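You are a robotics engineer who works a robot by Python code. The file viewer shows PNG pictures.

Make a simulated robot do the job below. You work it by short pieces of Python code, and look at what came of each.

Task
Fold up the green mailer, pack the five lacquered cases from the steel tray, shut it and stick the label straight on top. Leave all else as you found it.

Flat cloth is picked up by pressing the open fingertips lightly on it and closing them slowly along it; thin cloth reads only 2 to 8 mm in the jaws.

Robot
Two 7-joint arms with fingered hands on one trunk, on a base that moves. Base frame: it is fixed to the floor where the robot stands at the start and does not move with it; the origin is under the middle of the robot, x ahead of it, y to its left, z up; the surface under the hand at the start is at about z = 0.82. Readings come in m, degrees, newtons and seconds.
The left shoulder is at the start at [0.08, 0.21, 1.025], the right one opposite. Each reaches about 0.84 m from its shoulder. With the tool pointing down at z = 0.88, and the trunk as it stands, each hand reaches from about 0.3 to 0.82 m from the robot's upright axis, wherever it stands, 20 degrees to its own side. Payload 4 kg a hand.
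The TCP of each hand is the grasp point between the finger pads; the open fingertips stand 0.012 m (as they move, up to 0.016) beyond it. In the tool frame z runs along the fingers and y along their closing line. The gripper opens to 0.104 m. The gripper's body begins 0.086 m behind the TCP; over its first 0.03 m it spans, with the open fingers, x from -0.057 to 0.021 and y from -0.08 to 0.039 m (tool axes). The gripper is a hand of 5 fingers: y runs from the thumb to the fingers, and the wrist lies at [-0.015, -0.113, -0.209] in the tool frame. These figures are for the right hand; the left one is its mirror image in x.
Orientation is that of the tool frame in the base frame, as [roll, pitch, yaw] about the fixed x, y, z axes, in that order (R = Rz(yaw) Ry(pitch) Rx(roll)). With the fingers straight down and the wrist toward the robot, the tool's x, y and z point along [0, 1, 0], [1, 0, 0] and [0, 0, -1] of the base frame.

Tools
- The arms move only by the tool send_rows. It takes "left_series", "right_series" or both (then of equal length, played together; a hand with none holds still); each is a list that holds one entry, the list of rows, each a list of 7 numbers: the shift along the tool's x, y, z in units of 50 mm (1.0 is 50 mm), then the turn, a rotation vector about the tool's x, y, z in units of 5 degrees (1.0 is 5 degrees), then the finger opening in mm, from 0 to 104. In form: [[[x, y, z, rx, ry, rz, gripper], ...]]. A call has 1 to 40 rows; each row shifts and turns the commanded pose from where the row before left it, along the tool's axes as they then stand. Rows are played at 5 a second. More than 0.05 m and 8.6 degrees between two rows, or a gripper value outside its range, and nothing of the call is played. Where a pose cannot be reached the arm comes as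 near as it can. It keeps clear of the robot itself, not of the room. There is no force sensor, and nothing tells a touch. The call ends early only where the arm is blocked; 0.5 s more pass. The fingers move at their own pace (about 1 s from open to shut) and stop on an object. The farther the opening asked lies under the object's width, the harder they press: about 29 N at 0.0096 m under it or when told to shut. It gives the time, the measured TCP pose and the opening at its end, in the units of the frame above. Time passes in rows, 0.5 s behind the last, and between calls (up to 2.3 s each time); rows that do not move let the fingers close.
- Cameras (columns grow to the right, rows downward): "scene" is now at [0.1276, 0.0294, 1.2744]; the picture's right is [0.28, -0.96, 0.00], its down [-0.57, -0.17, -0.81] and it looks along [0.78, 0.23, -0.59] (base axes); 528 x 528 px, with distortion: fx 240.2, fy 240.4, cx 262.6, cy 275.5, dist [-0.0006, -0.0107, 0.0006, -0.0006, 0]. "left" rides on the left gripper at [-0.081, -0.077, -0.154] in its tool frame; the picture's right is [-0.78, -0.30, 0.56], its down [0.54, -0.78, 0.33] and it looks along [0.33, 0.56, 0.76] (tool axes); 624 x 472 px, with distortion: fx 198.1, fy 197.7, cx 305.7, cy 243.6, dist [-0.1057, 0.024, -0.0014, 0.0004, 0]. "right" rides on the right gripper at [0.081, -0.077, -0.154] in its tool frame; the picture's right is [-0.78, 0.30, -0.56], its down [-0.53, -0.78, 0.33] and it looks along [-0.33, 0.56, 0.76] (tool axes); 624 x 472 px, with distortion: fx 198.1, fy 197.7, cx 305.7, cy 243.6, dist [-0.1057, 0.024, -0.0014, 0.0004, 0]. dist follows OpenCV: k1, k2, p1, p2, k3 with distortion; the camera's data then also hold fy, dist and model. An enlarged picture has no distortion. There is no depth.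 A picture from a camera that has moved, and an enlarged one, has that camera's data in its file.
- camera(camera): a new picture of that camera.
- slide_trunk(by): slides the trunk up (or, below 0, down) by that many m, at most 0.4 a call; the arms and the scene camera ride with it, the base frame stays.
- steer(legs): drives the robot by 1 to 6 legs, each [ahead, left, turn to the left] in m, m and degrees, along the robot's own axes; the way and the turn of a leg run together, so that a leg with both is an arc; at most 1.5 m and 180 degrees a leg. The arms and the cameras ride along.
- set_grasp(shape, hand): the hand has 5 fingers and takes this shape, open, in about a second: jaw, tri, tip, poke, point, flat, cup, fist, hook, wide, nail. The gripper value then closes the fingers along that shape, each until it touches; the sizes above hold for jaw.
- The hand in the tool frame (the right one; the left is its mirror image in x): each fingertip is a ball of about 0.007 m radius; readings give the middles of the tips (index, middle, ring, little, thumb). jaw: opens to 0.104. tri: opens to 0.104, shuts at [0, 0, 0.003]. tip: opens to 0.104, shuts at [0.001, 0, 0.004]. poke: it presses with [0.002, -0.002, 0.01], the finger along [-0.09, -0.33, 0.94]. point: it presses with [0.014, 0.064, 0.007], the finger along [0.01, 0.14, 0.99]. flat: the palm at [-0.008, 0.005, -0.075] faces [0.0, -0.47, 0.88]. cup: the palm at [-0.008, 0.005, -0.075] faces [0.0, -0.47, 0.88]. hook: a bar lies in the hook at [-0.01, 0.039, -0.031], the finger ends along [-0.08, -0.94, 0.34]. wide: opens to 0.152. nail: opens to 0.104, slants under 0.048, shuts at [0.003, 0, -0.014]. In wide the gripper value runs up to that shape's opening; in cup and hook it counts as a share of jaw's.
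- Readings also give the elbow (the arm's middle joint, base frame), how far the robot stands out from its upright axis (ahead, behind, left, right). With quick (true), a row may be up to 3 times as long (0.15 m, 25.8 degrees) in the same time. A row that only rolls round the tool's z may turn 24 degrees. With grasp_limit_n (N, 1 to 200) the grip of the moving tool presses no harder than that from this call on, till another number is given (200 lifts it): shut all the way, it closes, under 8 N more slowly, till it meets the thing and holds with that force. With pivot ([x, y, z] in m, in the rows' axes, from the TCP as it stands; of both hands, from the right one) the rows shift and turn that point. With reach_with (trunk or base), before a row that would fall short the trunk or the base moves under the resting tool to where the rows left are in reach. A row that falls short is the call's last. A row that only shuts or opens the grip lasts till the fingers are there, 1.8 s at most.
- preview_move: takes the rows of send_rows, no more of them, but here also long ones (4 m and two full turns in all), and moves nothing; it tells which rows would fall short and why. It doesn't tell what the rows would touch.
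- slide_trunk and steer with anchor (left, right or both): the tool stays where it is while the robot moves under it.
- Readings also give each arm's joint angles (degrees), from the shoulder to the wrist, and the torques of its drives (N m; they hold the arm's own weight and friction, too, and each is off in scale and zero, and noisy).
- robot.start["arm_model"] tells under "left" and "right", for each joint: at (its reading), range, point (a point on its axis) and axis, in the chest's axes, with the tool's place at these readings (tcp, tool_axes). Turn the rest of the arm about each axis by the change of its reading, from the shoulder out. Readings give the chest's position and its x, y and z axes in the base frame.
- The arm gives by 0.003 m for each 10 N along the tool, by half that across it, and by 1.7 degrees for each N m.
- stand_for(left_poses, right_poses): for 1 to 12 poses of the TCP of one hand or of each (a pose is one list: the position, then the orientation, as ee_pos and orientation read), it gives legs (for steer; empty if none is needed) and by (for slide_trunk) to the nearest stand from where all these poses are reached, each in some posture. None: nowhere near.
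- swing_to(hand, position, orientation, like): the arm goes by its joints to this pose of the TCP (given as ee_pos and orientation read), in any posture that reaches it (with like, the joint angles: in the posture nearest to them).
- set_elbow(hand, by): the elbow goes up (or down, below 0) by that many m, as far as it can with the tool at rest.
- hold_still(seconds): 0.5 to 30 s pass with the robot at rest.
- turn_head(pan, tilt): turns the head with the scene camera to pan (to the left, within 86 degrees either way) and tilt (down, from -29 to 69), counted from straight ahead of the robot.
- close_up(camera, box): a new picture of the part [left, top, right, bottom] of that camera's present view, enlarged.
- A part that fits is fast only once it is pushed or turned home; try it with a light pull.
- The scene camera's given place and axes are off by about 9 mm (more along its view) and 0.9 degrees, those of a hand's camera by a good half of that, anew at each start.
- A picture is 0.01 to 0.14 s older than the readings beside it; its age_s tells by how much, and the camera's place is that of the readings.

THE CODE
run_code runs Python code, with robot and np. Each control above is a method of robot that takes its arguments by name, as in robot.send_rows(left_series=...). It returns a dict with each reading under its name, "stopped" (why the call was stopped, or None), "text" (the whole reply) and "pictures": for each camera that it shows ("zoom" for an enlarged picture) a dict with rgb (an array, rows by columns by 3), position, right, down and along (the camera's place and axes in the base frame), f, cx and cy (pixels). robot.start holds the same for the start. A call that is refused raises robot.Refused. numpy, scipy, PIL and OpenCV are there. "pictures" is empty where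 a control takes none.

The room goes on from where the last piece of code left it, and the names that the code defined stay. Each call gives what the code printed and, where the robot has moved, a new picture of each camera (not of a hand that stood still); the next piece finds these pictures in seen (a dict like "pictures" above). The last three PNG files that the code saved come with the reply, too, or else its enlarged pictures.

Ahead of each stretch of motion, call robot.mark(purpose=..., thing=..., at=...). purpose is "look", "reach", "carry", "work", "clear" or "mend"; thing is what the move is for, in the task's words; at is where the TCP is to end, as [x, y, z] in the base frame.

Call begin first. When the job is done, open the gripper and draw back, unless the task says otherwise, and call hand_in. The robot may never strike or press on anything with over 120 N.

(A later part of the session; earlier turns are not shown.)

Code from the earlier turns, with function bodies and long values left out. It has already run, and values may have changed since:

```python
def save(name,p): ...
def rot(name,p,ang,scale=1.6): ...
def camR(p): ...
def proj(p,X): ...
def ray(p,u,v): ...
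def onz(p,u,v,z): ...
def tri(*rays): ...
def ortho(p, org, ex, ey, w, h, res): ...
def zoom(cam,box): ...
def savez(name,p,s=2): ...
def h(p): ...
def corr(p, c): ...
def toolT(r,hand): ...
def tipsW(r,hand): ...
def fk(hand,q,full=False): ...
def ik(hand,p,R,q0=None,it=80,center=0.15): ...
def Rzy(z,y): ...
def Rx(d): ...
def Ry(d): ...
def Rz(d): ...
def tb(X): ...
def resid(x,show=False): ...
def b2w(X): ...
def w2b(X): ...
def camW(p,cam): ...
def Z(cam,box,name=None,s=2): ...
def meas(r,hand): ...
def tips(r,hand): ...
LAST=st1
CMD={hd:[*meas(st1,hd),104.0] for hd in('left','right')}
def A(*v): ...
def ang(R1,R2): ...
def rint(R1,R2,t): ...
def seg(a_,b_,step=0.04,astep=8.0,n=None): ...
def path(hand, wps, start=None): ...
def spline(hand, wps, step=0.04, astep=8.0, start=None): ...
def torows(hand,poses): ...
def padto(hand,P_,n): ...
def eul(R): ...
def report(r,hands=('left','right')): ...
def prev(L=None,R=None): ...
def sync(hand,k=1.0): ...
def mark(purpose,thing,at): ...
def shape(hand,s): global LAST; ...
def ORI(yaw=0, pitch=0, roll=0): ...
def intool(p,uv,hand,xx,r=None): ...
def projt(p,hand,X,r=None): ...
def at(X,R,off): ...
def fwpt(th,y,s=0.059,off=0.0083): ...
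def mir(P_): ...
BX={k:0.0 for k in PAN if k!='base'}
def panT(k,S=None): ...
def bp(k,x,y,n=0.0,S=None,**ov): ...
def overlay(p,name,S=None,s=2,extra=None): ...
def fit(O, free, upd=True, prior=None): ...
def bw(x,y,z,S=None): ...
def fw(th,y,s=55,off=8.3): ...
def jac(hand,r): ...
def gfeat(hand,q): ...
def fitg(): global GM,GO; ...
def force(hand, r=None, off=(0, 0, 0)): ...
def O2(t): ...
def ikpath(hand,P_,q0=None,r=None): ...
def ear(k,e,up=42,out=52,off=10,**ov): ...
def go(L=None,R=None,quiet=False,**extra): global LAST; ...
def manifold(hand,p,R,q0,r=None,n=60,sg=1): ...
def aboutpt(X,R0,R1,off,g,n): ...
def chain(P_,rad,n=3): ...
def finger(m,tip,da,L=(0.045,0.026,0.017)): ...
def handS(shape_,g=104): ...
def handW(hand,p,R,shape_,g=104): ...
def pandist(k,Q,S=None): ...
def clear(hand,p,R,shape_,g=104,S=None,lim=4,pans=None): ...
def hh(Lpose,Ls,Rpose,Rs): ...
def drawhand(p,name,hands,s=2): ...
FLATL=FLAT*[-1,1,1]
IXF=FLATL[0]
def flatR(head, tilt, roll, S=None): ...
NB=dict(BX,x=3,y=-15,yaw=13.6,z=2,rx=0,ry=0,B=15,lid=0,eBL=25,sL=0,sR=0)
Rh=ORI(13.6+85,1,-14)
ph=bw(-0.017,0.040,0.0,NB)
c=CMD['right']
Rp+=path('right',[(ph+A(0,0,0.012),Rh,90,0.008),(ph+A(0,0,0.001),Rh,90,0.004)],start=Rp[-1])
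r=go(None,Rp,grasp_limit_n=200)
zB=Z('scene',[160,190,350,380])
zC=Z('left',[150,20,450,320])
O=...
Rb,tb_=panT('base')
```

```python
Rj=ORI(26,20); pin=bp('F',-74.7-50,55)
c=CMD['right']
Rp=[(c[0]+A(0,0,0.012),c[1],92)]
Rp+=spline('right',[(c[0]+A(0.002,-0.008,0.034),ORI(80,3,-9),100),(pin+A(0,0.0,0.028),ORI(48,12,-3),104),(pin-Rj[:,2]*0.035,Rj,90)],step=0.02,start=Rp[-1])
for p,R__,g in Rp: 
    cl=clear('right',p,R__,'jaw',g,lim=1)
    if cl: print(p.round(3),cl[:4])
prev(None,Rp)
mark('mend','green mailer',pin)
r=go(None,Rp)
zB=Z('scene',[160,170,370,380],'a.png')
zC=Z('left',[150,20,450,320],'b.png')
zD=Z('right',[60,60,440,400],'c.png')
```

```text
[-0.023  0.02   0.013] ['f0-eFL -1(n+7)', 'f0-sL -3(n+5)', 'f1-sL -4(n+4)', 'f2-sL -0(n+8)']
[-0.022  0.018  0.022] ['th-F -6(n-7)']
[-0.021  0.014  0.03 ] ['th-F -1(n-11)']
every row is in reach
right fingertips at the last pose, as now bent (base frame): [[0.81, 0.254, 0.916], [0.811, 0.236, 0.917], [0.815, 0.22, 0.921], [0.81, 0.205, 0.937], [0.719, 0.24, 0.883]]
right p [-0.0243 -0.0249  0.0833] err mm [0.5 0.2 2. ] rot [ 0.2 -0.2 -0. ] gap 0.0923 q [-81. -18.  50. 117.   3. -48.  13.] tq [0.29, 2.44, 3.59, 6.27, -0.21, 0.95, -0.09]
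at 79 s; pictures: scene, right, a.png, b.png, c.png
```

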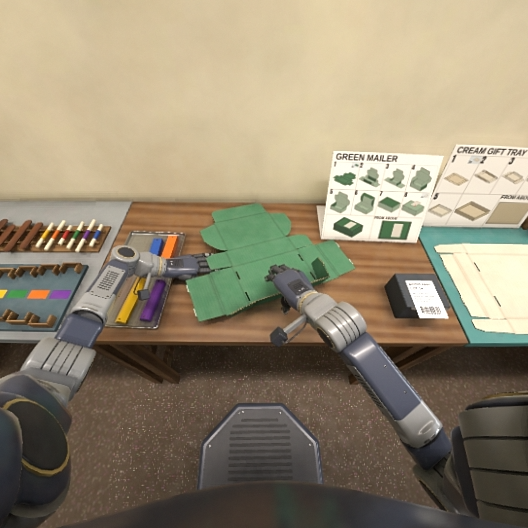

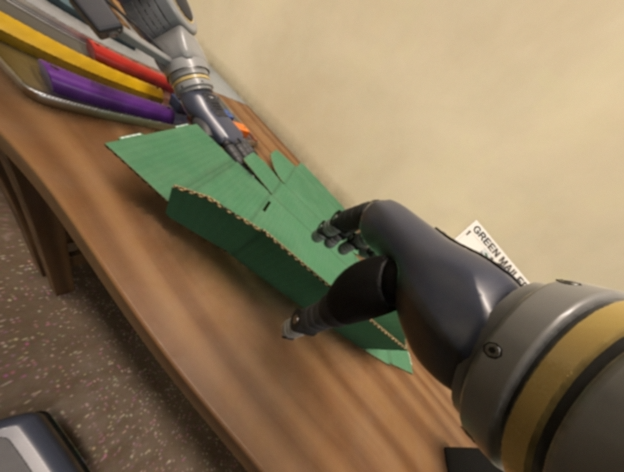

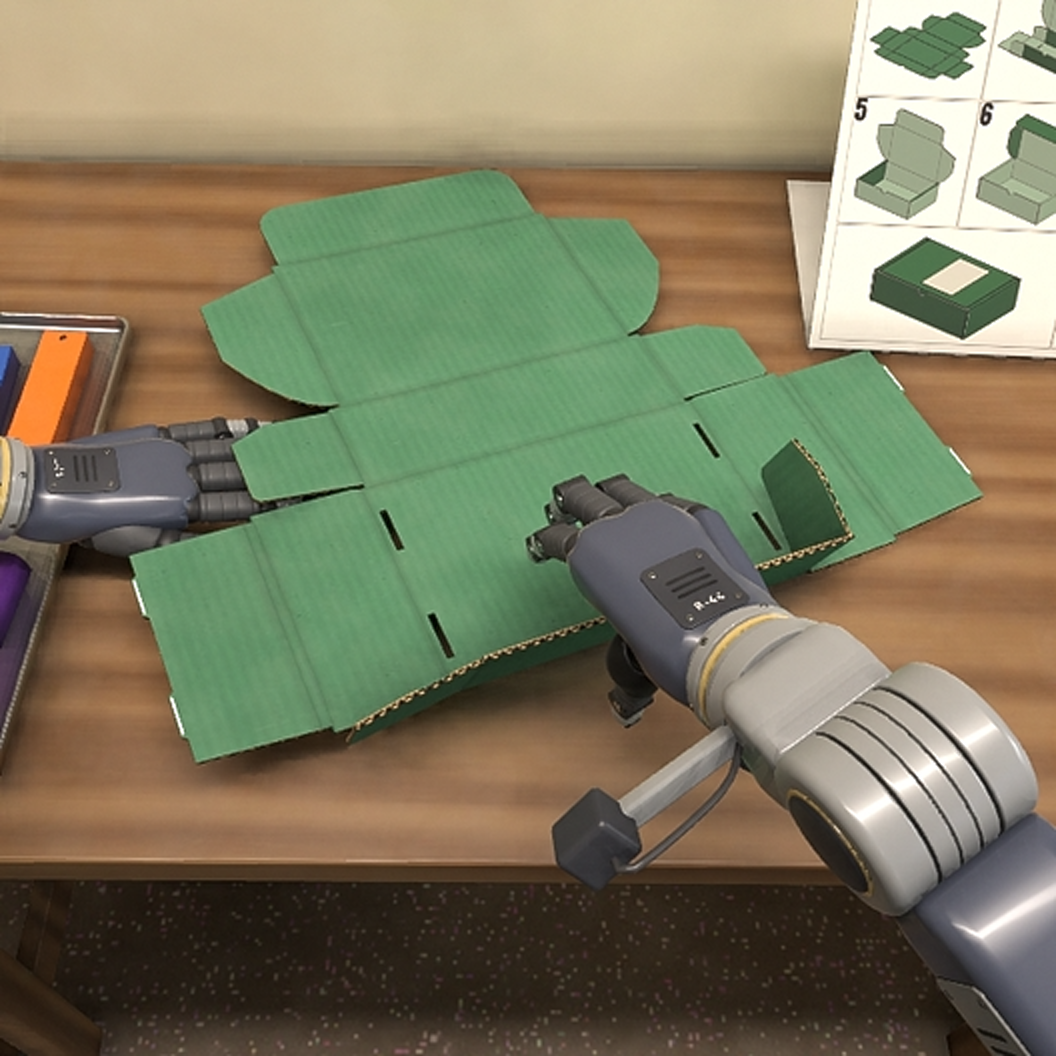

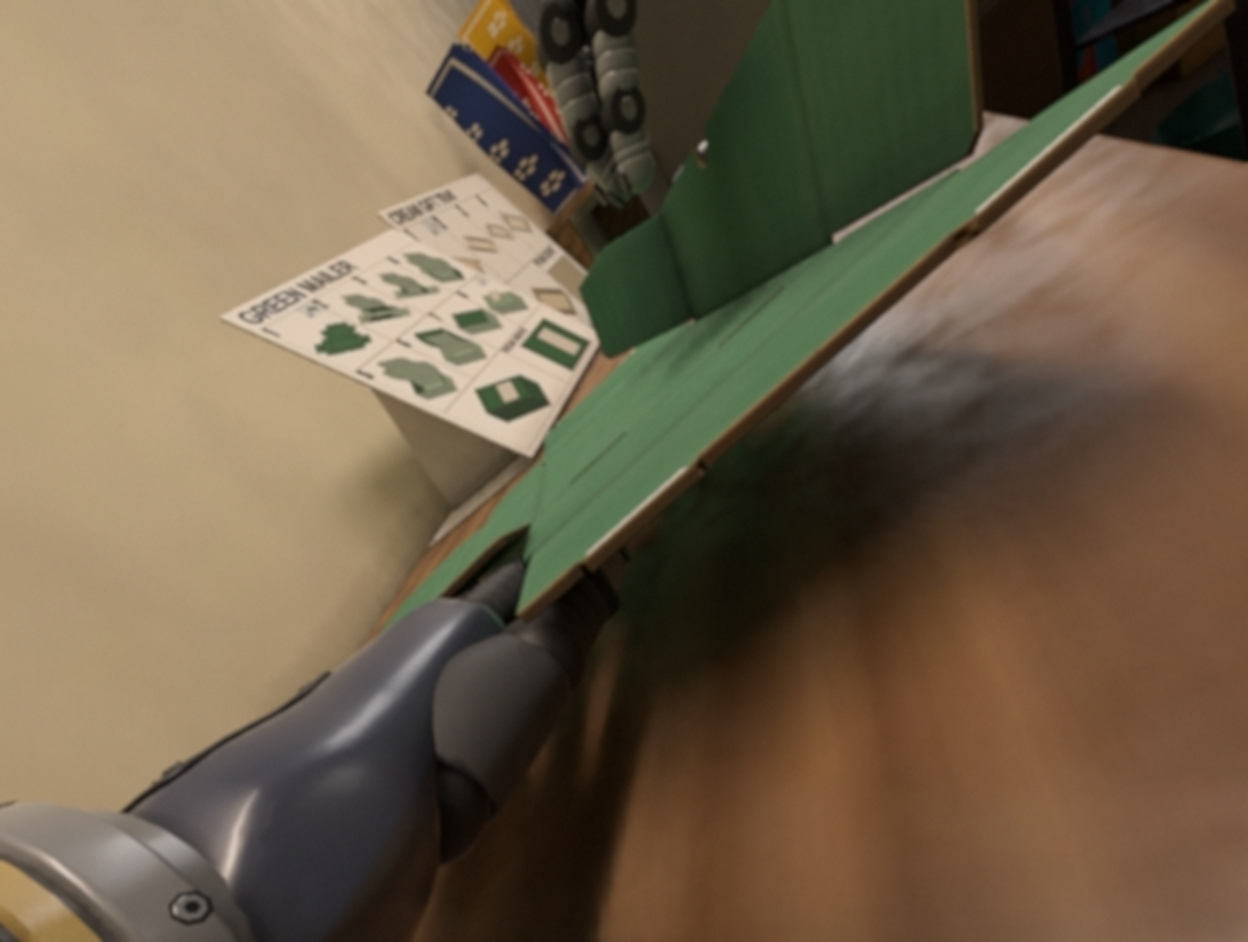

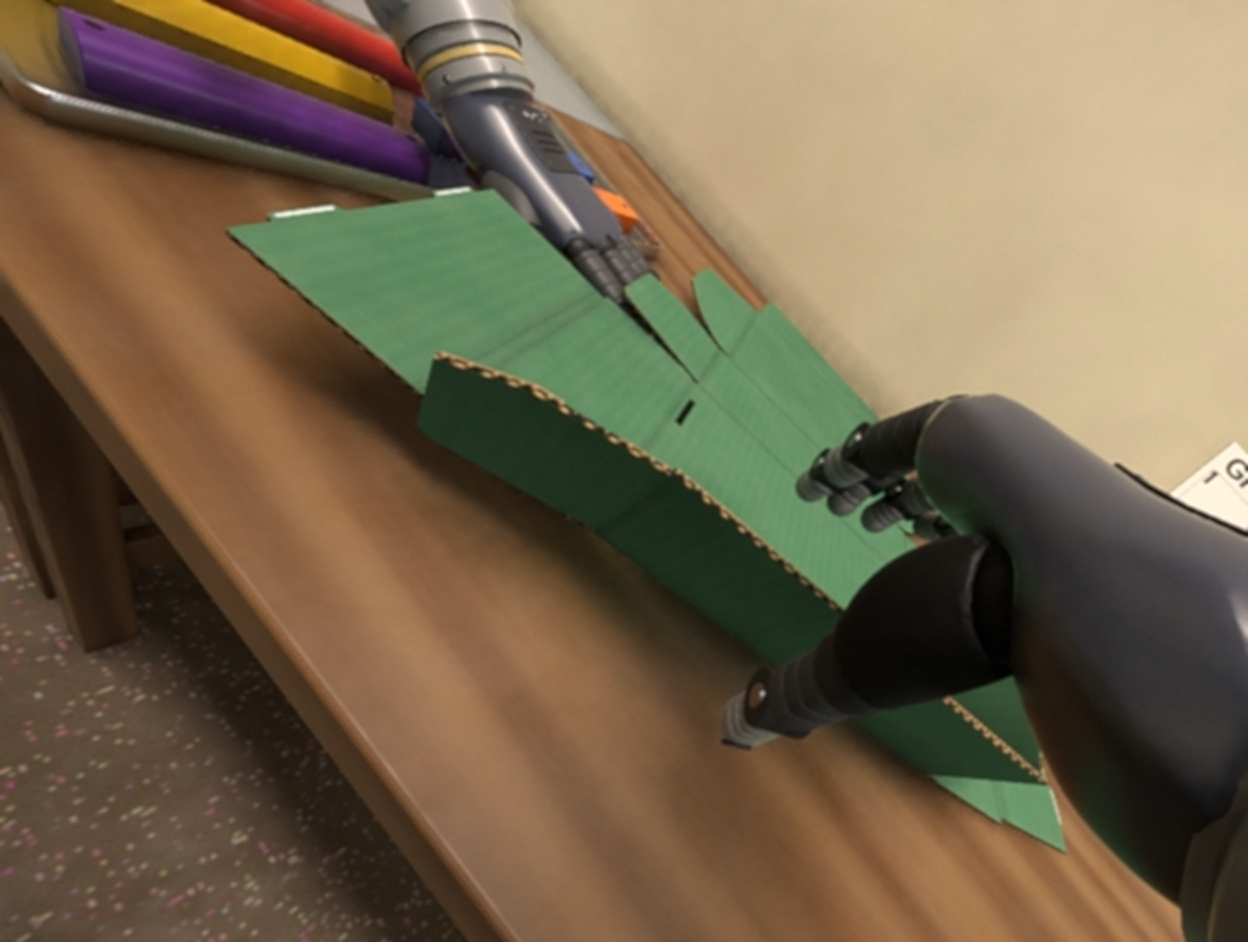

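```python
BX.update(x=80,y=-25,yaw=22,z=25,ry=0,rx=6)
O=[(zB,(392,529),'base',(39.5,112,1)),(zB,(706,440),'base',(39.5,-112,1)),(zB,(441,635),'base',(-39.5,112,1)),(zB,(767,531),'base',(-39.5,-112,1)),(zB,(196,761),'iL',(-68.4,261,1)),(zB,(130,555),'iL',(68.4,261,1)),(zB,(200,309),'dL',(261.5,167,1)),(zB,(627,219),'dR',(261.5,-167,1)),(zB,(867,351),'iR',(68.4,-261,1)),(zB,(983,496),'iR',(-68.4,-261,1)),(zB,(232,446),'eBL',(126.5,185,1)),(zB,(335,405),'lid',(145,107.5,1)),(zB,(851,537),'F',(-143,-115)),(zB,(796,440),'eFR',(-125.4,-185)),
(zD,(686,412),'base',(39.5,112,1)),(zD,(227,231),'iL',(-68.4,261,1)),(zD,(494,190),'iL',(68.4,261,1)),(zD,(436,355),'eFL',(-125.4,185)),(zD,(679,472),'F',(-143,115)),(zD,(1044,780),'F',(-143,-115)),(zD,(1064,849),'iR',(-68.4,-261,1)),(zC,(519,614),'iL',(68.4,261,1))]
fit(O,['x','y','z','yaw','rx','ry','F','B','lid','sL','sR','eFL','eFR','eBL','dL'])
Rb,tb_=panT('base'); print(((tips(LAST,'left')-tb_)@Rb*1000).round())
Rf,tf=panT('F'); print(Rf, bp('F',-74.7-48,60), Rf.T@(CMD['right'][0]-tf))
```

```text
{'x': 80.6, 'y': -28.7, 'z': 21.1, 'yaw': 23.2, 'rx': 6.4, 'ry': -1.5, 'F': 75.2, 'B': -1.4, 'lid': -1.0, 'sL': 1.8, 'sR': 3.8, 'eFL': -8.5, 'eFR': 84.2, 'eBL': 7.4, 'dL': -1.8} res mm [1.7 0.6 1.7 1.  2.1 2.  1.8 2.2 0.5 1.5 1.9 2.  0.3 0.  1.1 2.  1.2 2.7 0.6 1.8 2.4 1.8]
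[[ 78. 135. -18.]
 [ 99. 121. -20.]
 [124. 128. -20.]
 [148. 149. -18.]
 [ 56. 185. -15.]]
[[ 0.2156 -0.3936  0.8937]
 [ 0.2102  0.9124  0.3511]
 [-0.9536  0.1122  0.2795]] [-0.022  -0.0135  0.0716] [-0.135   0.0516 -0.0039]
at 79 s; pictures: none, as the robot has not moved
```

```python
def gripF(S): 
    Rf,tf=panT('F',S); return bp('F',-74.7-47,62,S=S),Rzy(Rf[:,0],Rf[:,2])
pin,Rj=gripF(BX)
Rp=spline('right',[(pin-Rj[:,2]*0.005,Rj,40),(pin,Rj,25)],step=0.006)+[(pin,Rj,0)]
NB=dict(BX,x=0,y=-40,yaw=20,z=2,rx=0,ry=0,B=0,lid=0,sL=0,sR=0,eBL=0,dL=0,F=75)
U2=dict(NB,x=14,y=-35,ry=17.5,B=3,lid=1,tuck=1,z=0); U2['z']=2-bp('tuck',353,0,S=U2)[2]*1000
p2,R2=gripF(U2)
Rq=spline('right',[(pin+(p2-pin)*A(0.3,0.3,0.7),rint(Rj,R2,0.7),0),(p2,R2,0)],step=0.016,start=Rp[-1])
R_=flatR(-91,9,0,NB)
Lq=[tuple(CMD['left'])]*(len(Rq)-2)+path('left',[(at(bw(0.139,0.096,0.012,NB),R_,IXF),R_,104,0.009)])
print(p2,clear('left',*Lq[-1][:2],'flat',S=U2)); prev([tuple(CMD['left'])]*len(Rp)+Lq,Rp+Rq)
mark('mend','green mailer',p2)
r=go(None,Rp,grasp_limit_n=22)
r=go(Lq,Rq)
zB=Z('scene',[160,200,350,390]); overlay(zB,'a.png',U2)
zD=Z('right',[60,60,440,400]); overlay(zD,'b.png',U2)
```

```text
[-0.0722 -0.0004  0.159 ] ['f0-eBL -7(n-5)', 'f1-eBL 3(n-2)', 'f1-dL 1(n-11)', 'f1-table 4', 'f2-dL -5(n-6)', 'f2-table 3', 'f3-dL -10(n+2)', 'palm-eBL -8(n+2)']
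every row is in reach
left fingertips at the last pose, as now bent (base frame): [[0.92, 0.314, 0.841], [0.941, 0.301, 0.838], [0.965, 0.311, 0.84], [0.987, 0.334, 0.844], [0.892, 0.359, 0.848]]
right fingertips at the last pose, as now bent (base frame): [[0.775, 0.289, 0.974], [0.778, 0.272, 0.974], [0.78, 0.255, 0.978], [0.779, 0.24, 0.994], [0.683, 0.284, 0.977]]
right p [-0.0224 -0.0117  0.0731] err mm [ 0.3 -0.3  2.3] rot [ 0.  -0.2  0.5] gap 0.0 q [-81. -12.  53. 114.   7. -53.  11.] tq [1.05, 2.74, 2.69, 6.39, -0.07, 1.04, 0.03]
left p [ 0.0814  0.1788 -0.035 ] err mm [-0.7  2.2  0.7] rot [-0.3 -0.   0.1] gap 0.0001 q [ 45.  39. -63.  53.  94. -64. -91.] tq [-0.18, 10.97, 2.19, 3.37, 0.95, -0.18, -0.05]
right p [-0.0722  0.0004  0.1602] err mm [-0.   0.8  1.2] rot [-0.1 -0.   0.3] gap 0.0 q [ -77.   26.   51.  122.  -22. -102.   -9.] tq [0.65, 8.1, 0.38, 3.75, 0.11, 0.84, -0.02]
at 84 s; pictures: scene, right, left, a.png, b.png
```

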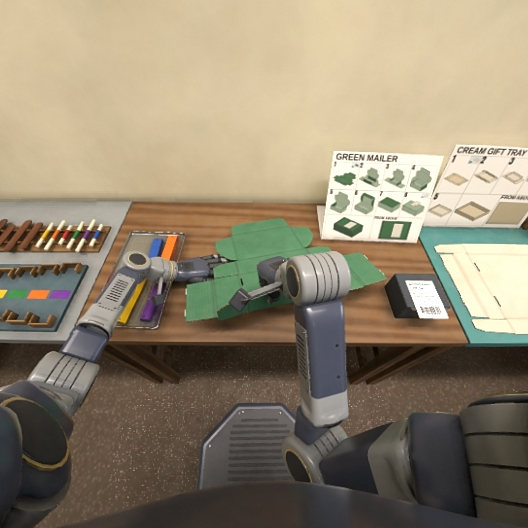

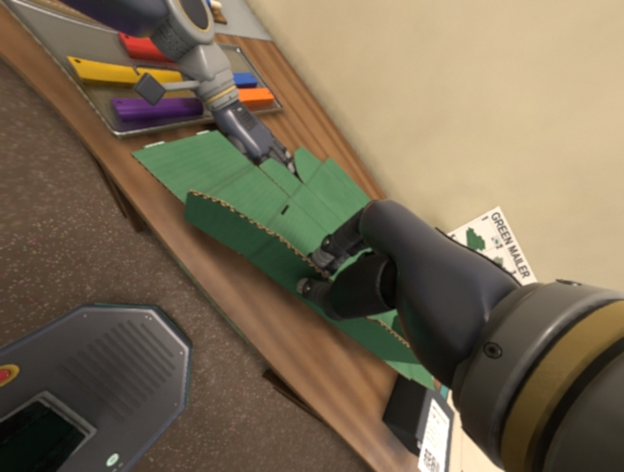

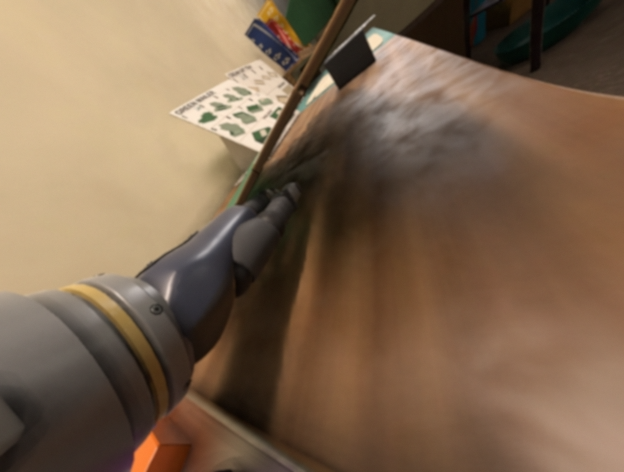

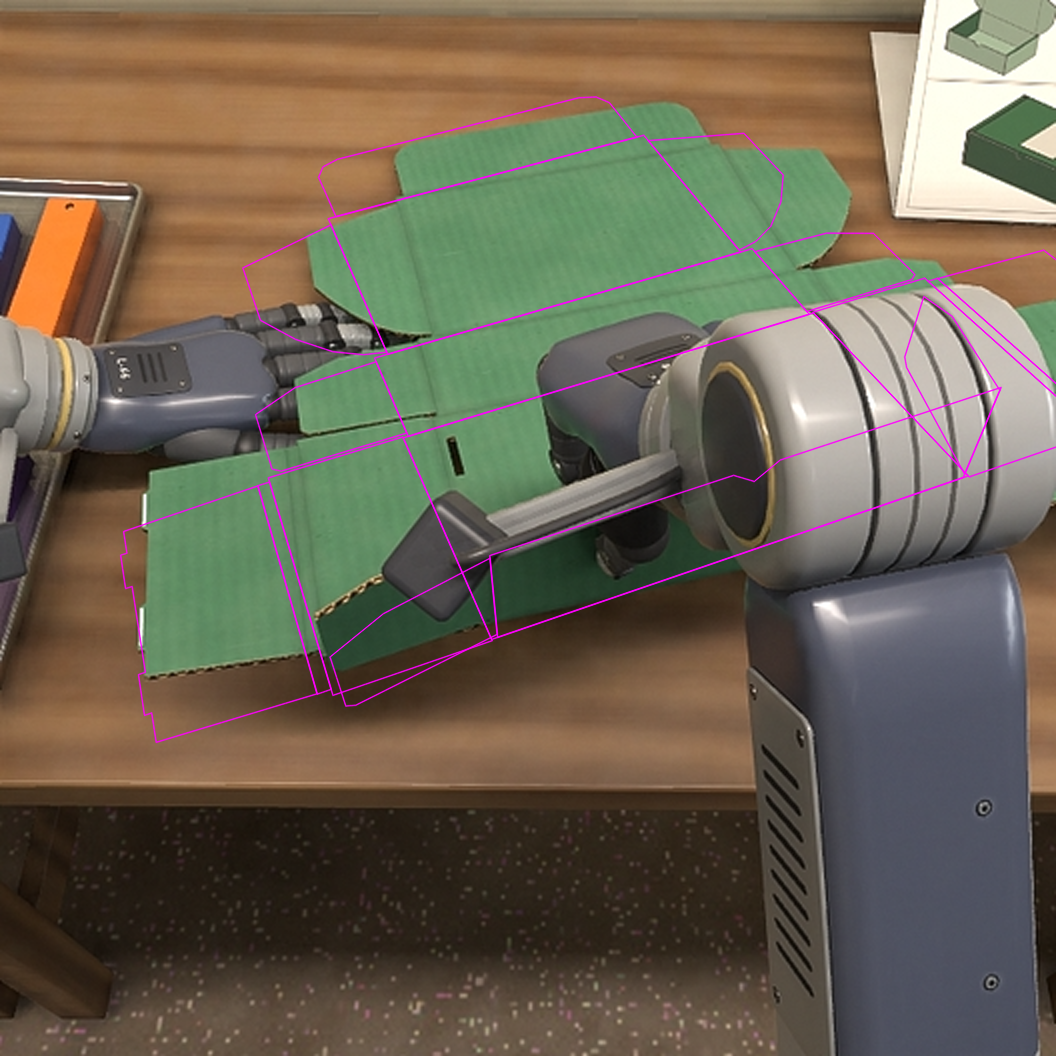

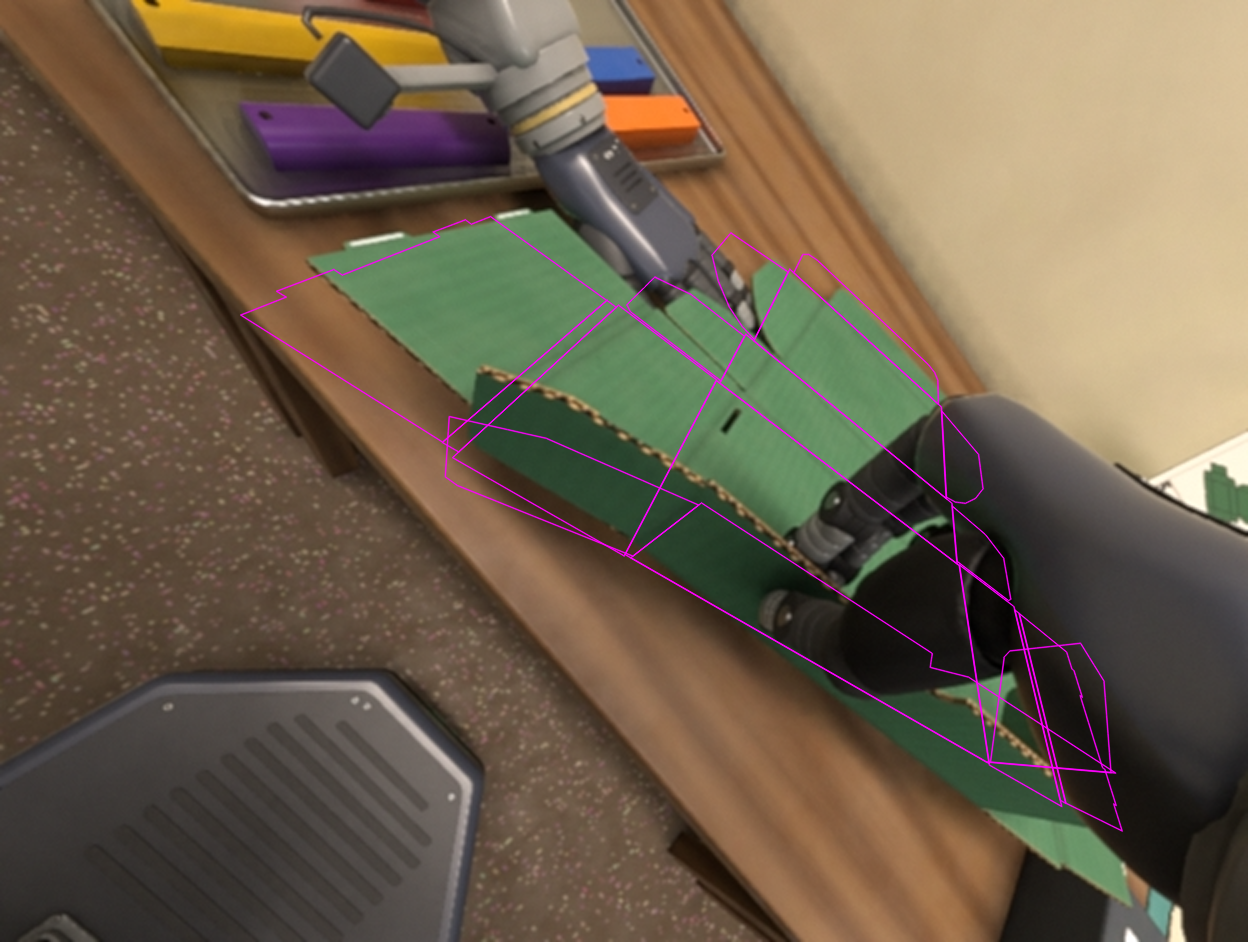

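```python
BX.update(U2); BX.update(yaw=14,y=-45)
O=[(zB,(456,456),'base',(39.5,112,1)),(zB,(145,677),'iL',(-68.4,261,1)),(zB,(150,472),'iL',(68.4,261,1)),(zB,(308,239),'dL',(261.5,167,1)),(zB,(820,150),'dR',(261.5,-167,1)),(zB,(293,387),'eBL',(126.5,185,1)),(zB,(431,335),'lid',(145,107.5,1)),(zB,(315,616),'eFL',(-125.4,185)),
(zD,(731,421),'base',(39.5,112,1)),(zD,(308,261),'iL',(-68.4,261,1)),(zD,(550,210),'iL',(68.4,261,1)),(zD,(479,370),'eFL',(-125.4,185)),(zD,(671,461),'F',(-143,115)),(zD,(1052,773),'F',(-143,-115)),(zD,(1131,905),'iR',(-68.4,-261,1))]
fit(O,['x','y','z','yaw','rx','ry','F','B','lid','sL','eFL','eBL','dL'])
Rb,tb_=panT('base'); print(((tips(LAST,'left')-tb_)@Rb*1000).round())
Rf,tf=panT('F'); pr,Rr=CMD['right'][:2]; pF=Rf.T@(pr-tf); RF=Rf.T@Rr; print(pF,RF)
def heldF(S):
    Rf,tf=panT('F',S); return tf+Rf@pF,Rf@RF
NB=dict(BX,x=0,y=-36,yaw=20,z=2,rx=0,ry=0,B=0,lid=0,sL=0,sR=0,eBL=0,dL=0)
print(heldF(NB)[0],eul(heldF(NB)[1])); Rb,tb_=panT('base',NB); print(((tips(LAST,'left')-tb_)@Rb*1000).round())
```

```text
{'x': 7.6, 'y': -40.2, 'z': 81.1, 'yaw': 11.4, 'rx': -4.2, 'ry': 12.2, 'F': 97.0, 'B': 0.4, 'lid': -7.7, 'sL': 9.4, 'eFL': -8.2, 'eBL': 0.7, 'dL': 13.6} res mm [ 8.3  5.1  5.7  1.2  0.7  0.4  2.5  8.4  8.   8.1  5.3  3.1  4.6 15.3  6.9]
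[[125. 118. -26.]
 [149. 110. -24.]
 [170. 123. -17.]
 [186. 149.  -7.]
 [ 89. 159. -23.]]
[-0.138   0.0502 -0.0184] [[-0.0226 -0.2937  0.9556]
 [ 0.9885  0.1365  0.0653]
 [-0.1496  0.9461  0.2872]]
[-0.0973 -0.018   0.0671] [169.8  -2.3 118.4]
[[136.  91.  19.]
 [159.  80.  16.]
 [182.  90.  18.]
 [204. 113.  22.]
 [108. 137.  27.]]
at 84 s; pictures: none, as the robot has not moved
```

```python
BX.update(U2); BX.update(yaw=14,y=-45)
fit(O[:13]+O[14:],['x','y','z','yaw','rx','ry','F','B','lid','sL','eFL','eBL','dL'])
Rb,tb_=panT('base'); print(((tips(LAST,'left')-tb_)@Rb*1000).round())
Rf,tf=panT('F'); pr,Rr=CMD['right'][:2]; pF=Rf.T@(pr-tf); RF=Rf.T@Rr; print(pF,RF)
overlay(zB,'a.png');overlay(zD,'b.png')
```

```text
{'x': 8.5, 'y': -42.9, 'z': 89.4, 'yaw': 12.0, 'rx': -1.8, 'ry': 16.5, 'F': 76.8, 'B': 1.5, 'lid': -1.0, 'sL': 3.6, 'eFL': -5.1, 'eBL': -1.9, 'dL': 5.2} res mm [3.3 2.6 2.2 1.1 0.4 0.6 1.2 4.7 1.9 2.4 1.9 1.1 8.9 1.2]
[[130. 119. -29.]
 [154. 111. -25.]
 [174. 123. -17.]
 [191. 149.  -7.]
 [ 95. 160. -30.]]
[-0.1249  0.0569 -0.0008] [[-0.0223 -0.0176  0.9996]
 [ 0.9911  0.1309  0.0244]
 [-0.1313  0.9912  0.0145]]
at 84 s; pictures: a.png, b.png
```

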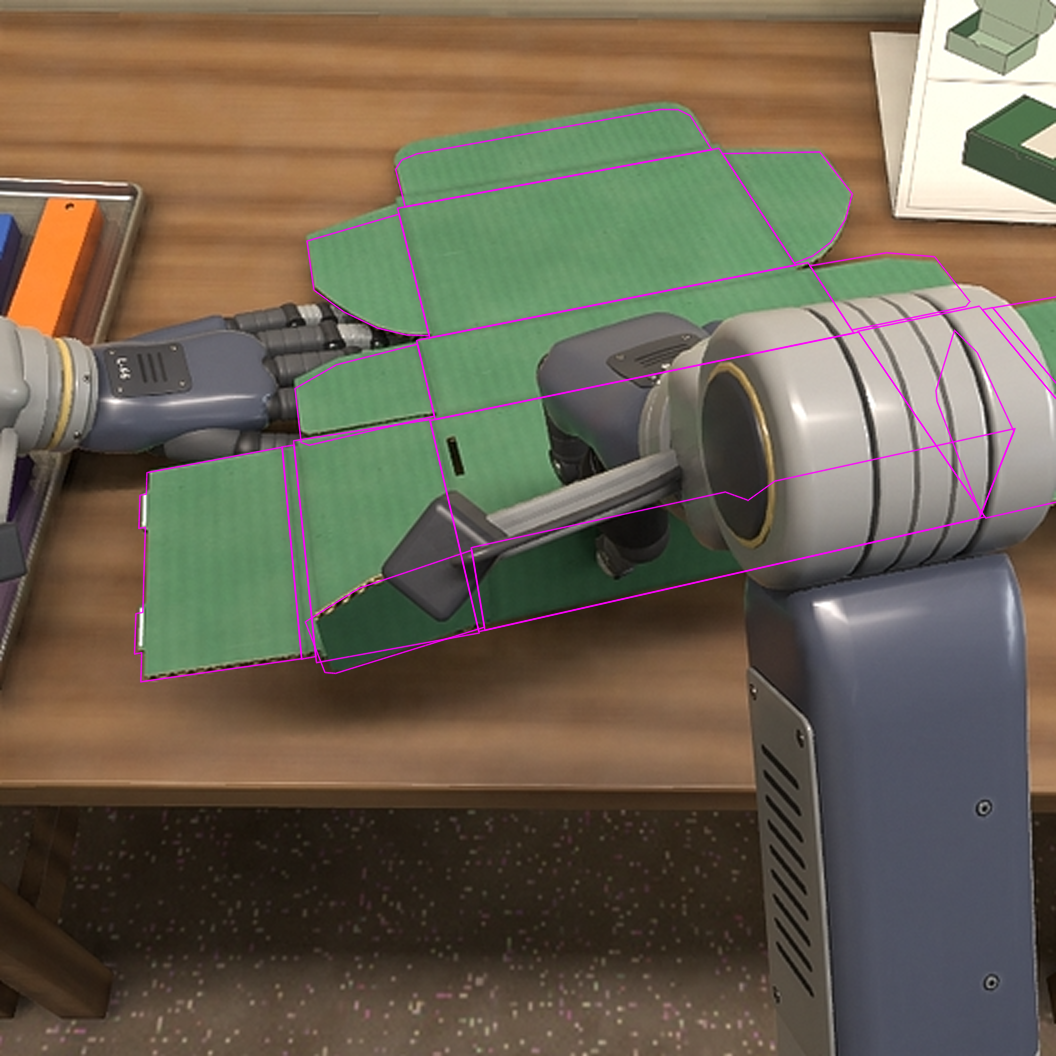

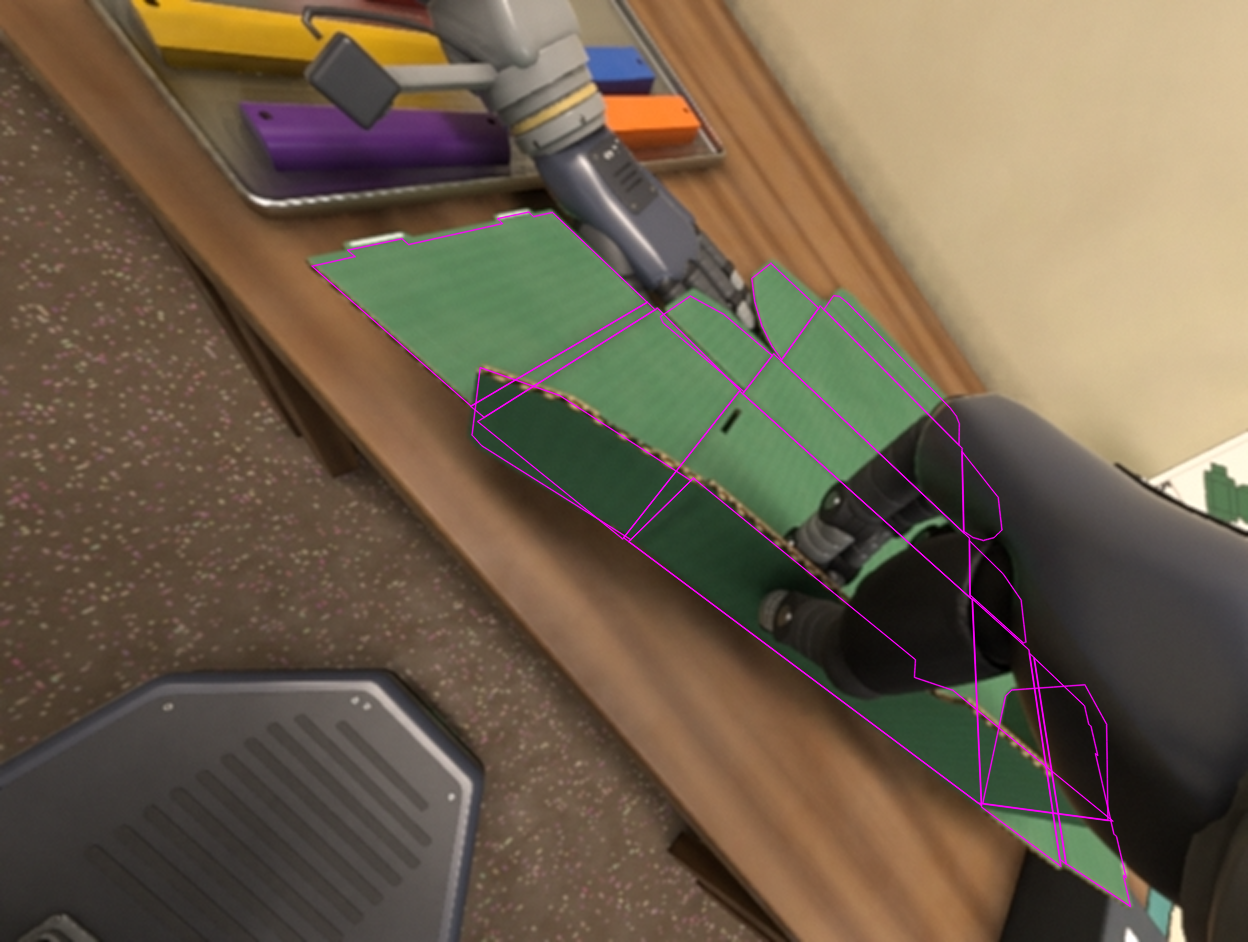

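```python
NB=dict(BX,x=0,y=-42,yaw=15,z=2,rx=0,ry=0,B=0,lid=0,sL=0,sR=0,eBL=0,dL=0,F=72)
pdn,Rdn=heldF(NB); c=CMD['right']
Rp=spline('right',[(pdn+A(0.004,0,0.05),rint(c[1],Rdn,0.55),0),(pdn+A(0,0,0.007),Rdn,0)],step=0.022)+[(pdn,Rdn,0)]
mark('mend','green mailer',pdn)
r=go(None,Rp,quiet=True)
Rh=ORI(15,5); ph=bw(-0.062,0.092,0.0,NB)
Rp=[(pdn+A(0.002,0,-0.002),Rdn,25),(pdn+A(0.005,0.003,-0.006),rint(Rdn,Rh,0.25),50)]
Rp+=path('right',[(ph+A(-0.006,-0.004,0.03),rint(Rdn,Rh,0.8),82,0.012),(ph+A(0,0,0.02),Rh,84,0.008),(ph+A(0,0,0.003),Rh,84,0.005)],start=Rp[-1])
mark('work','green mailer base',ph)
r=go(None,Rp,grasp_limit_n=200); print(force('right'),tips(r,'right'))
zB=Z('scene',[160,190,350,380],'a.png')
zC=Z('left',[150,20,450,320],'b.png')
```

```text
right p [-0.0827  0.0297  0.0119] err mm [ 1.  -1.1  8.9] rot [ 0.3 -1.3  0.1] gap 0.0836 q [-84.  -8.  34. 108. -21. -66.  39.] tq [1.2, 1.9, 2.18, 1.06, 0.16, -0.21, -0.03]
[  4.5   2.9 -14.5] [[-0.0365  0.0483  0.0139]
 [-0.0326  0.032   0.014 ]
 [-0.0288  0.0153  0.0164]
 [-0.026   0.0011  0.0328]
 [-0.1306  0.0168  0.0028]]
at 89 s; pictures: scene, right, left, a.png, b.png
```

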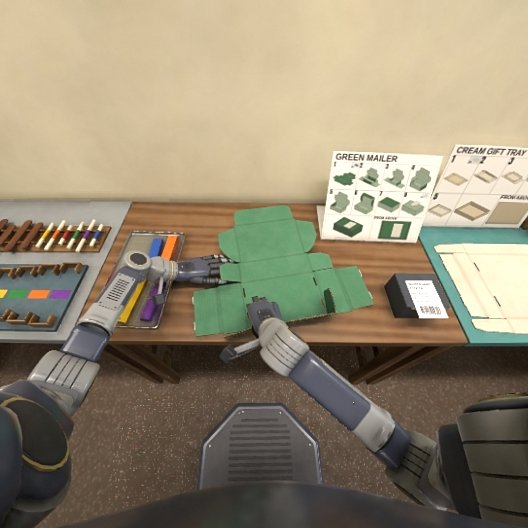

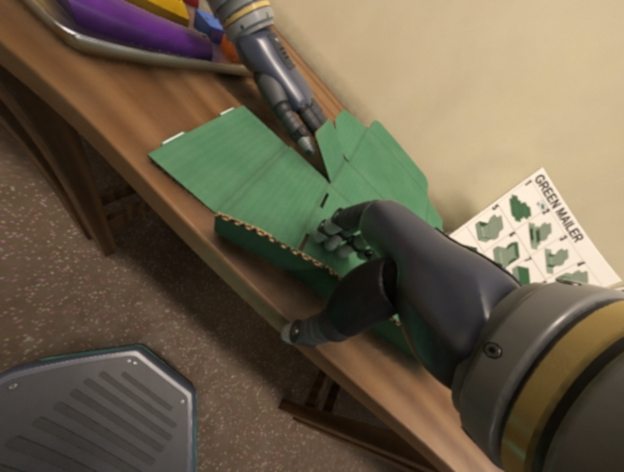

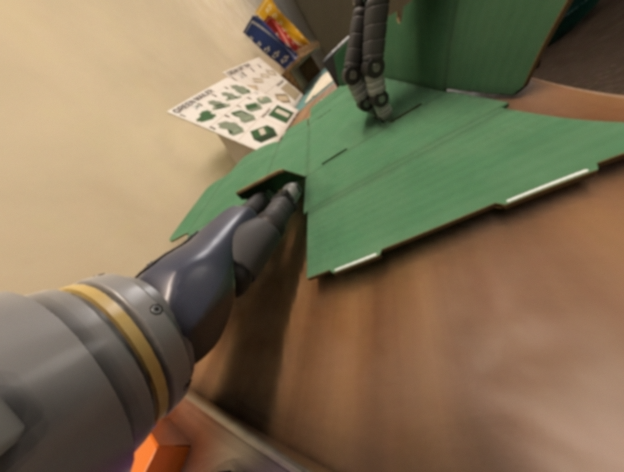

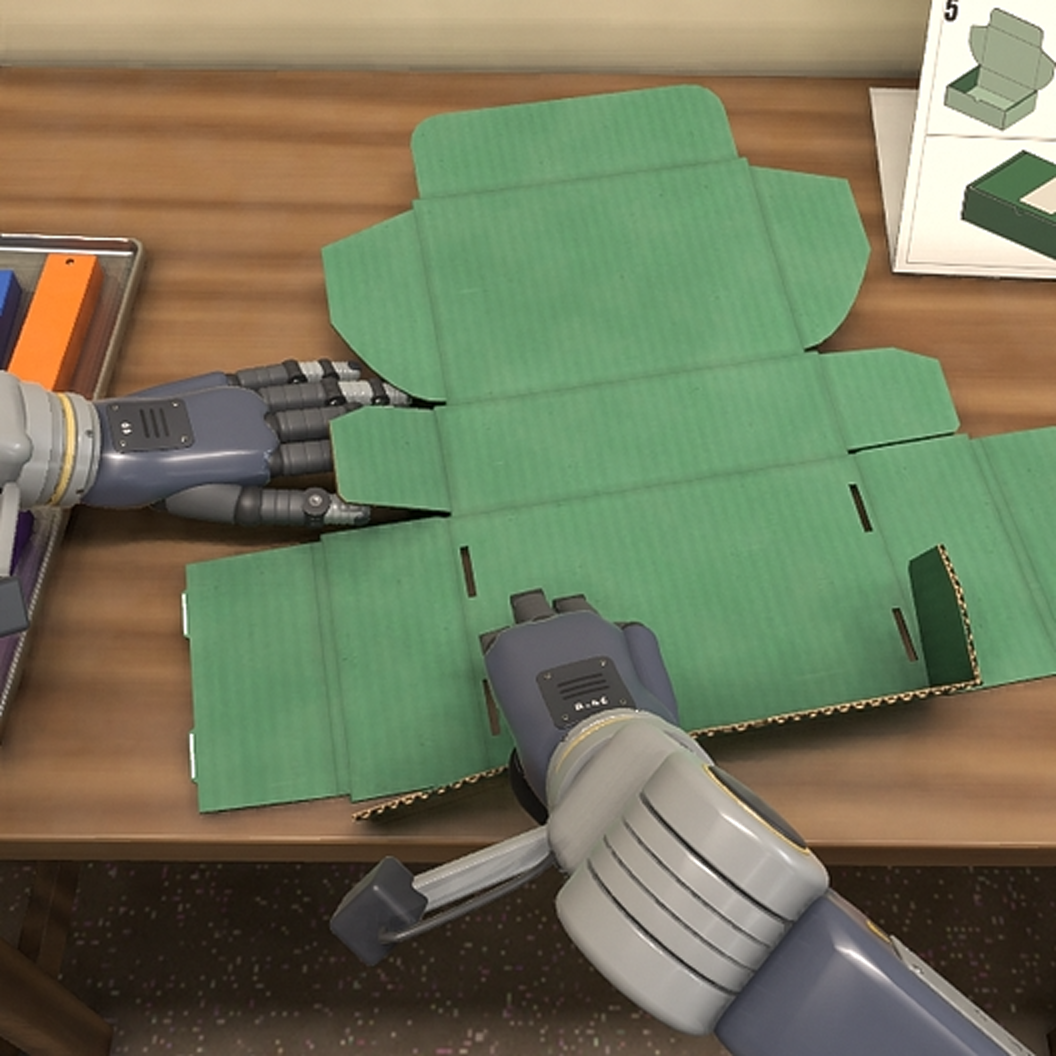

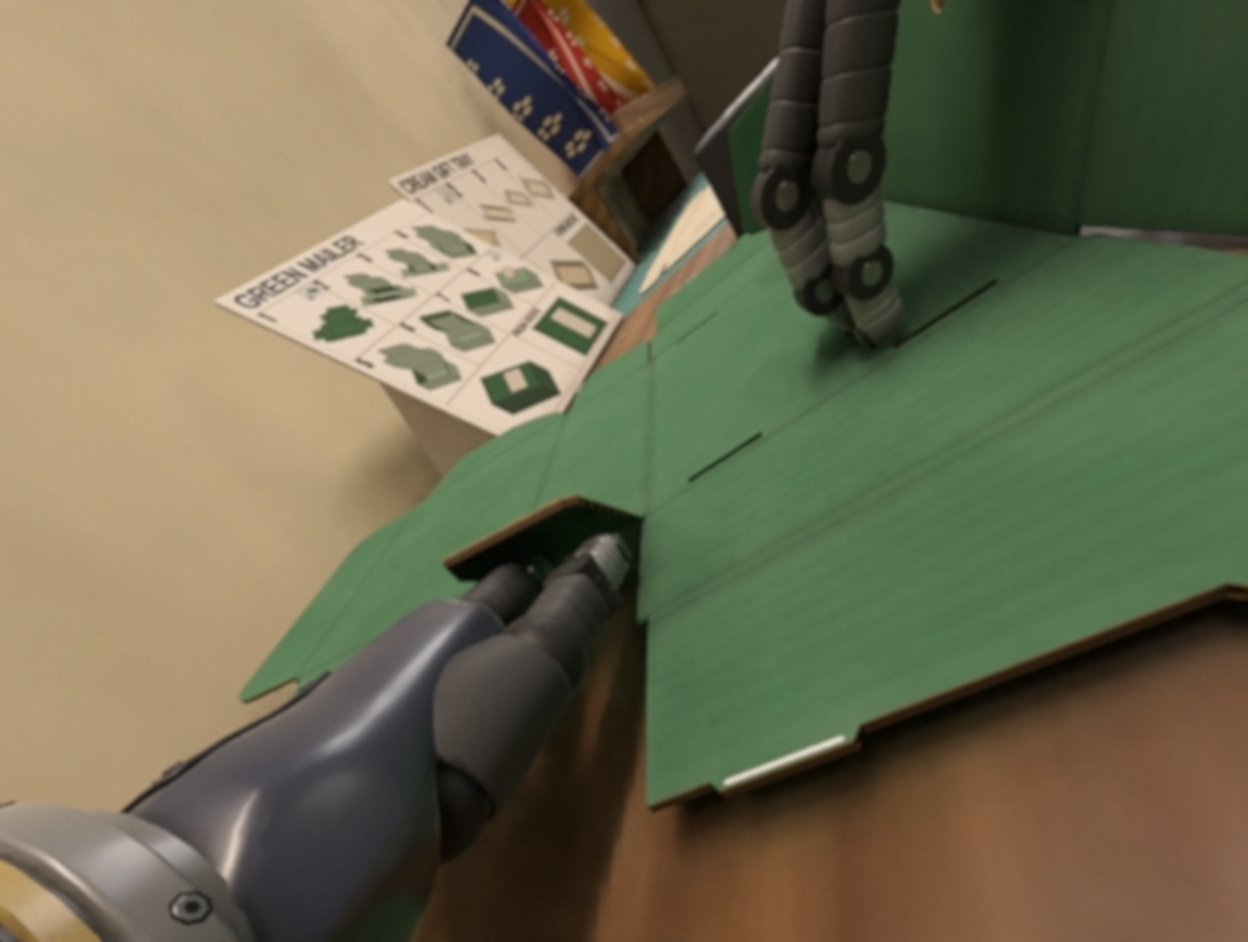

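```python
BX.update(NB); BX.update(yaw=9,y=-50,B=5,eBL=35,ry=-3,z=6)
zD=Z('right',[120,70,440,330],'c.png')
O=[(zB,(469,571),'base',(39.5,112,1)),(zB,(861,508),'base',(39.5,-112,1)),(zB,(905,633),'base',(-39.5,-112,1)),(zB,(199,813),'iL',(-68.4,261,1)),(zB,(186,565),'iL',(68.4,261,1)),(zB,(321,247),'dL',(261.5,167,1)),(zB,(847,179),'dR',(261.5,-167,1)),(zB,(328,420),'eBL',(126.5,185,1)),(zB,(445,402),'lid',(145,107.5,1)),(zB,(413,201),'lid',(289.5,107.5,1)),(zB,(354,819),'eFL',(-125.4,185)),(zB,(979,683),'F',(-143,-115)),(zB,(941,547),'eFR',(-125.4,-185)),(zB,(938,357),'eBR',(126.5,-185,1)),
(zC,(725,458),'base',(39.5,112,1)),(zC,(948,313),'base',(-39.5,112,1)),(zC,(648,804),'iL',(68.4,261,1)),(zC,(445,562),'eBL',(126.5,185,1)),(zC,(575,496),'eBL',(81,185,1)),(zC,(642,517),'base',(76,116,1)),(zC,(239,697),'dL',(261.5,167,1))]
fit(O,['x','y','z','yaw','rx','ry','F','B','lid','sL','eFL','eFR','eBL','dL'])
Rb,tb_=panT('B'); print(((tips(LAST,'left')-tb_)@Rb*1000).round())
Rb,tb_=panT('base'); print(((tips(LAST,'right')-tb_)@Rb*1000).round())
for k,x,y in [('B',78,115),('B',144,115),('dL',160,135),('dL',180,152),('dL',206,167)]: print(k,x,y,bp(k,x,y).round(3))
print(tips(LAST,'left'))
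```

```text
{'x': 5.3, 'y': -48.9, 'z': 8.0, 'yaw': 10.2, 'rx': -0.5, 'ry': -3.3, 'F': 73.6, 'B': 7.5, 'lid': -0.4, 'sL': 3.1, 'eFL': -6.6, 'eFR': 87.5, 'eBL': 33.8, 'dL': 21.3} res mm [ 2.   1.4  2.4  0.9  1.3 10.3  0.8  1.6  2.7  1.2  0.6  2.5  0.8  1.4  1.2  0.4  1.4  0.2  2.   2.5  7.6]
[[116. 128.  -2.]
 [140. 120.  -6.]
 [161. 132. -10.]
 [179. 159.  -7.]
 [ 83. 166.  16.]]
[[ -24.  103.    8.]
 [ -23.   86.    8.]
 [ -22.   69.   10.]
 [ -20.   55.   27.]
 [-122.   89.    3.]]
B 78 115 [0.062 0.078 0.012]
B 144 115 [0.125 0.09  0.024]
dL 160 135 [0.136 0.11  0.037]
dL 180 152 [0.151 0.129 0.047]
dL 206 167 [0.173 0.147 0.056]
[[0.0963 0.0976 0.0174]
 [0.1214 0.094  0.0174]
 [0.1404 0.1093 0.0173]
 [0.1526 0.1396 0.0235]
 [0.0548 0.1291 0.0282]]
at 89 s; pictures: c.png
```

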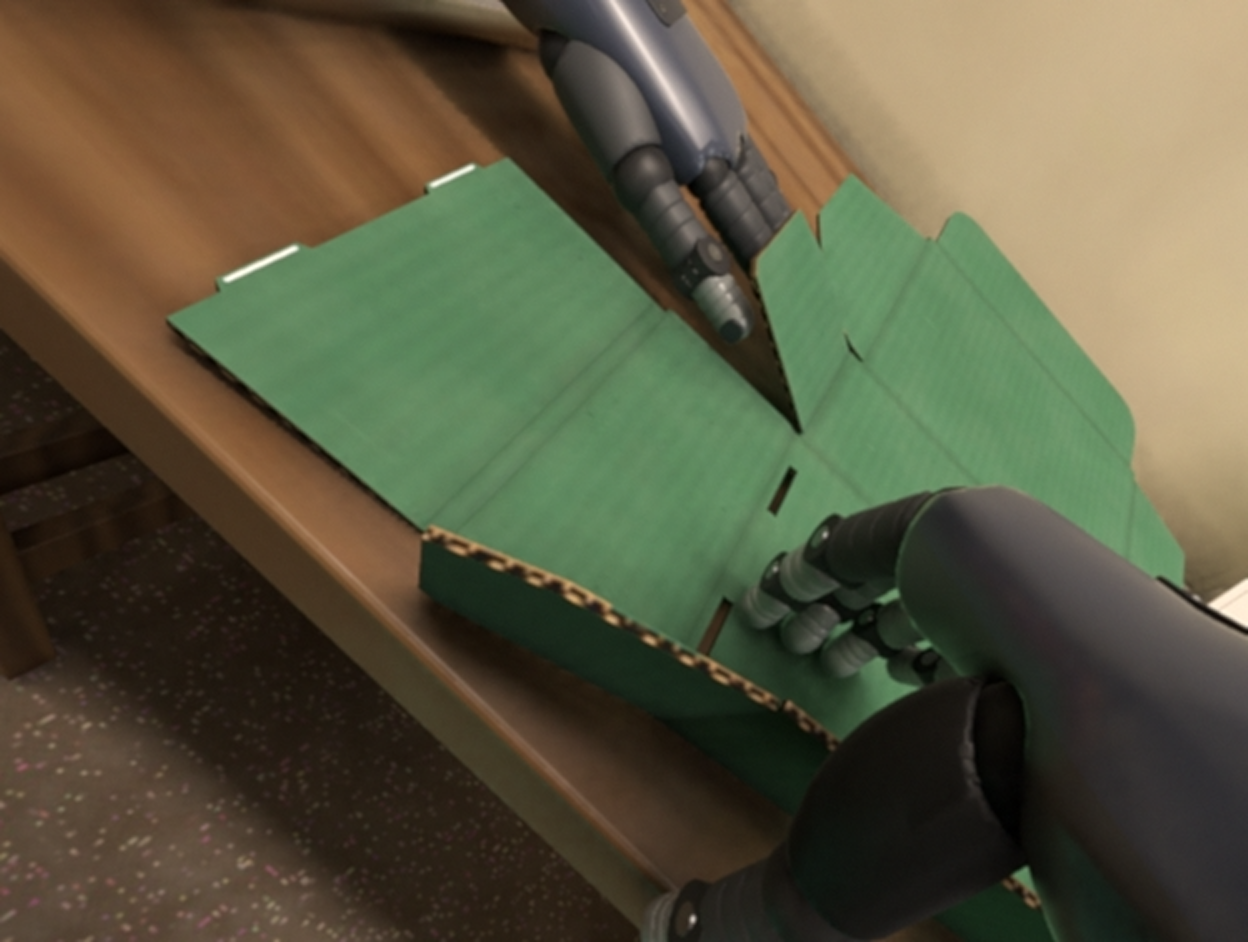

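```python
BX['dL']=2; NB=dict(BX,z=2,rx=0,ry=0)
sync('left',0.7)
R_=flatR(-88,12,0,NB)
Lp=spline('left',[(at(bw(0.124,0.128,0.0105,NB),rint(CMD['left'][1],R_,0.7),IXF),rint(CMD['left'][1],R_,0.7),104),(at(bw(0.130,0.113,0.010,NB),R_,IXF),R_,104),(at(bw(0.134,0.098,0.015,NB),R_,IXF),R_,104)],step=0.007)
for p,R__,g in Lp: print((p+FLATL@R__.T)[:,2].round(4))
mark('reach','green mailer back wall',Lp[-1][0])
r=go(Lp); print(force('left',off=IXF),force('right'),tips(r,'left'))
zB=Z('scene',[160,190,350,380],'a.png')
zC=Z('left',[150,20,450,320],'b.png')
```

```text
[0.0114 0.0098 0.0097 0.0167 0.024 ]
[0.0106 0.0088 0.0089 0.0162 0.0239]
[0.0103 0.0084 0.0086 0.0161 0.024 ]
[0.0101 0.0081 0.0083 0.0159 0.024 ]
[0.0103 0.0083 0.0086 0.0163 0.0244]
[0.0122 0.0102 0.0105 0.0182 0.0263]
[0.015  0.013  0.0133 0.0209 0.0291]
left p [ 0.1134  0.1527 -0.0277] err mm [ 0.2 -0.9  0.7] rot [-0.   0.1 -0. ] gap 0.0 q [ 31.  47. -60.  40.  98. -67. -94.] tq [-0.94, 14.93, 3.22, 4.34, 1.97, -0.12, 0.11]
[ 0.6 -1.6  3.5] [ -0.9   4.7 -15.1] [[0.1198 0.0665 0.0219]
 [0.1443 0.0616 0.0213]
 [0.1657 0.073  0.026 ]
 [0.1805 0.1026 0.028 ]
 [0.0821 0.1039 0.0339]]
at 91 s; pictures: scene, left, a.png, b.png
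```

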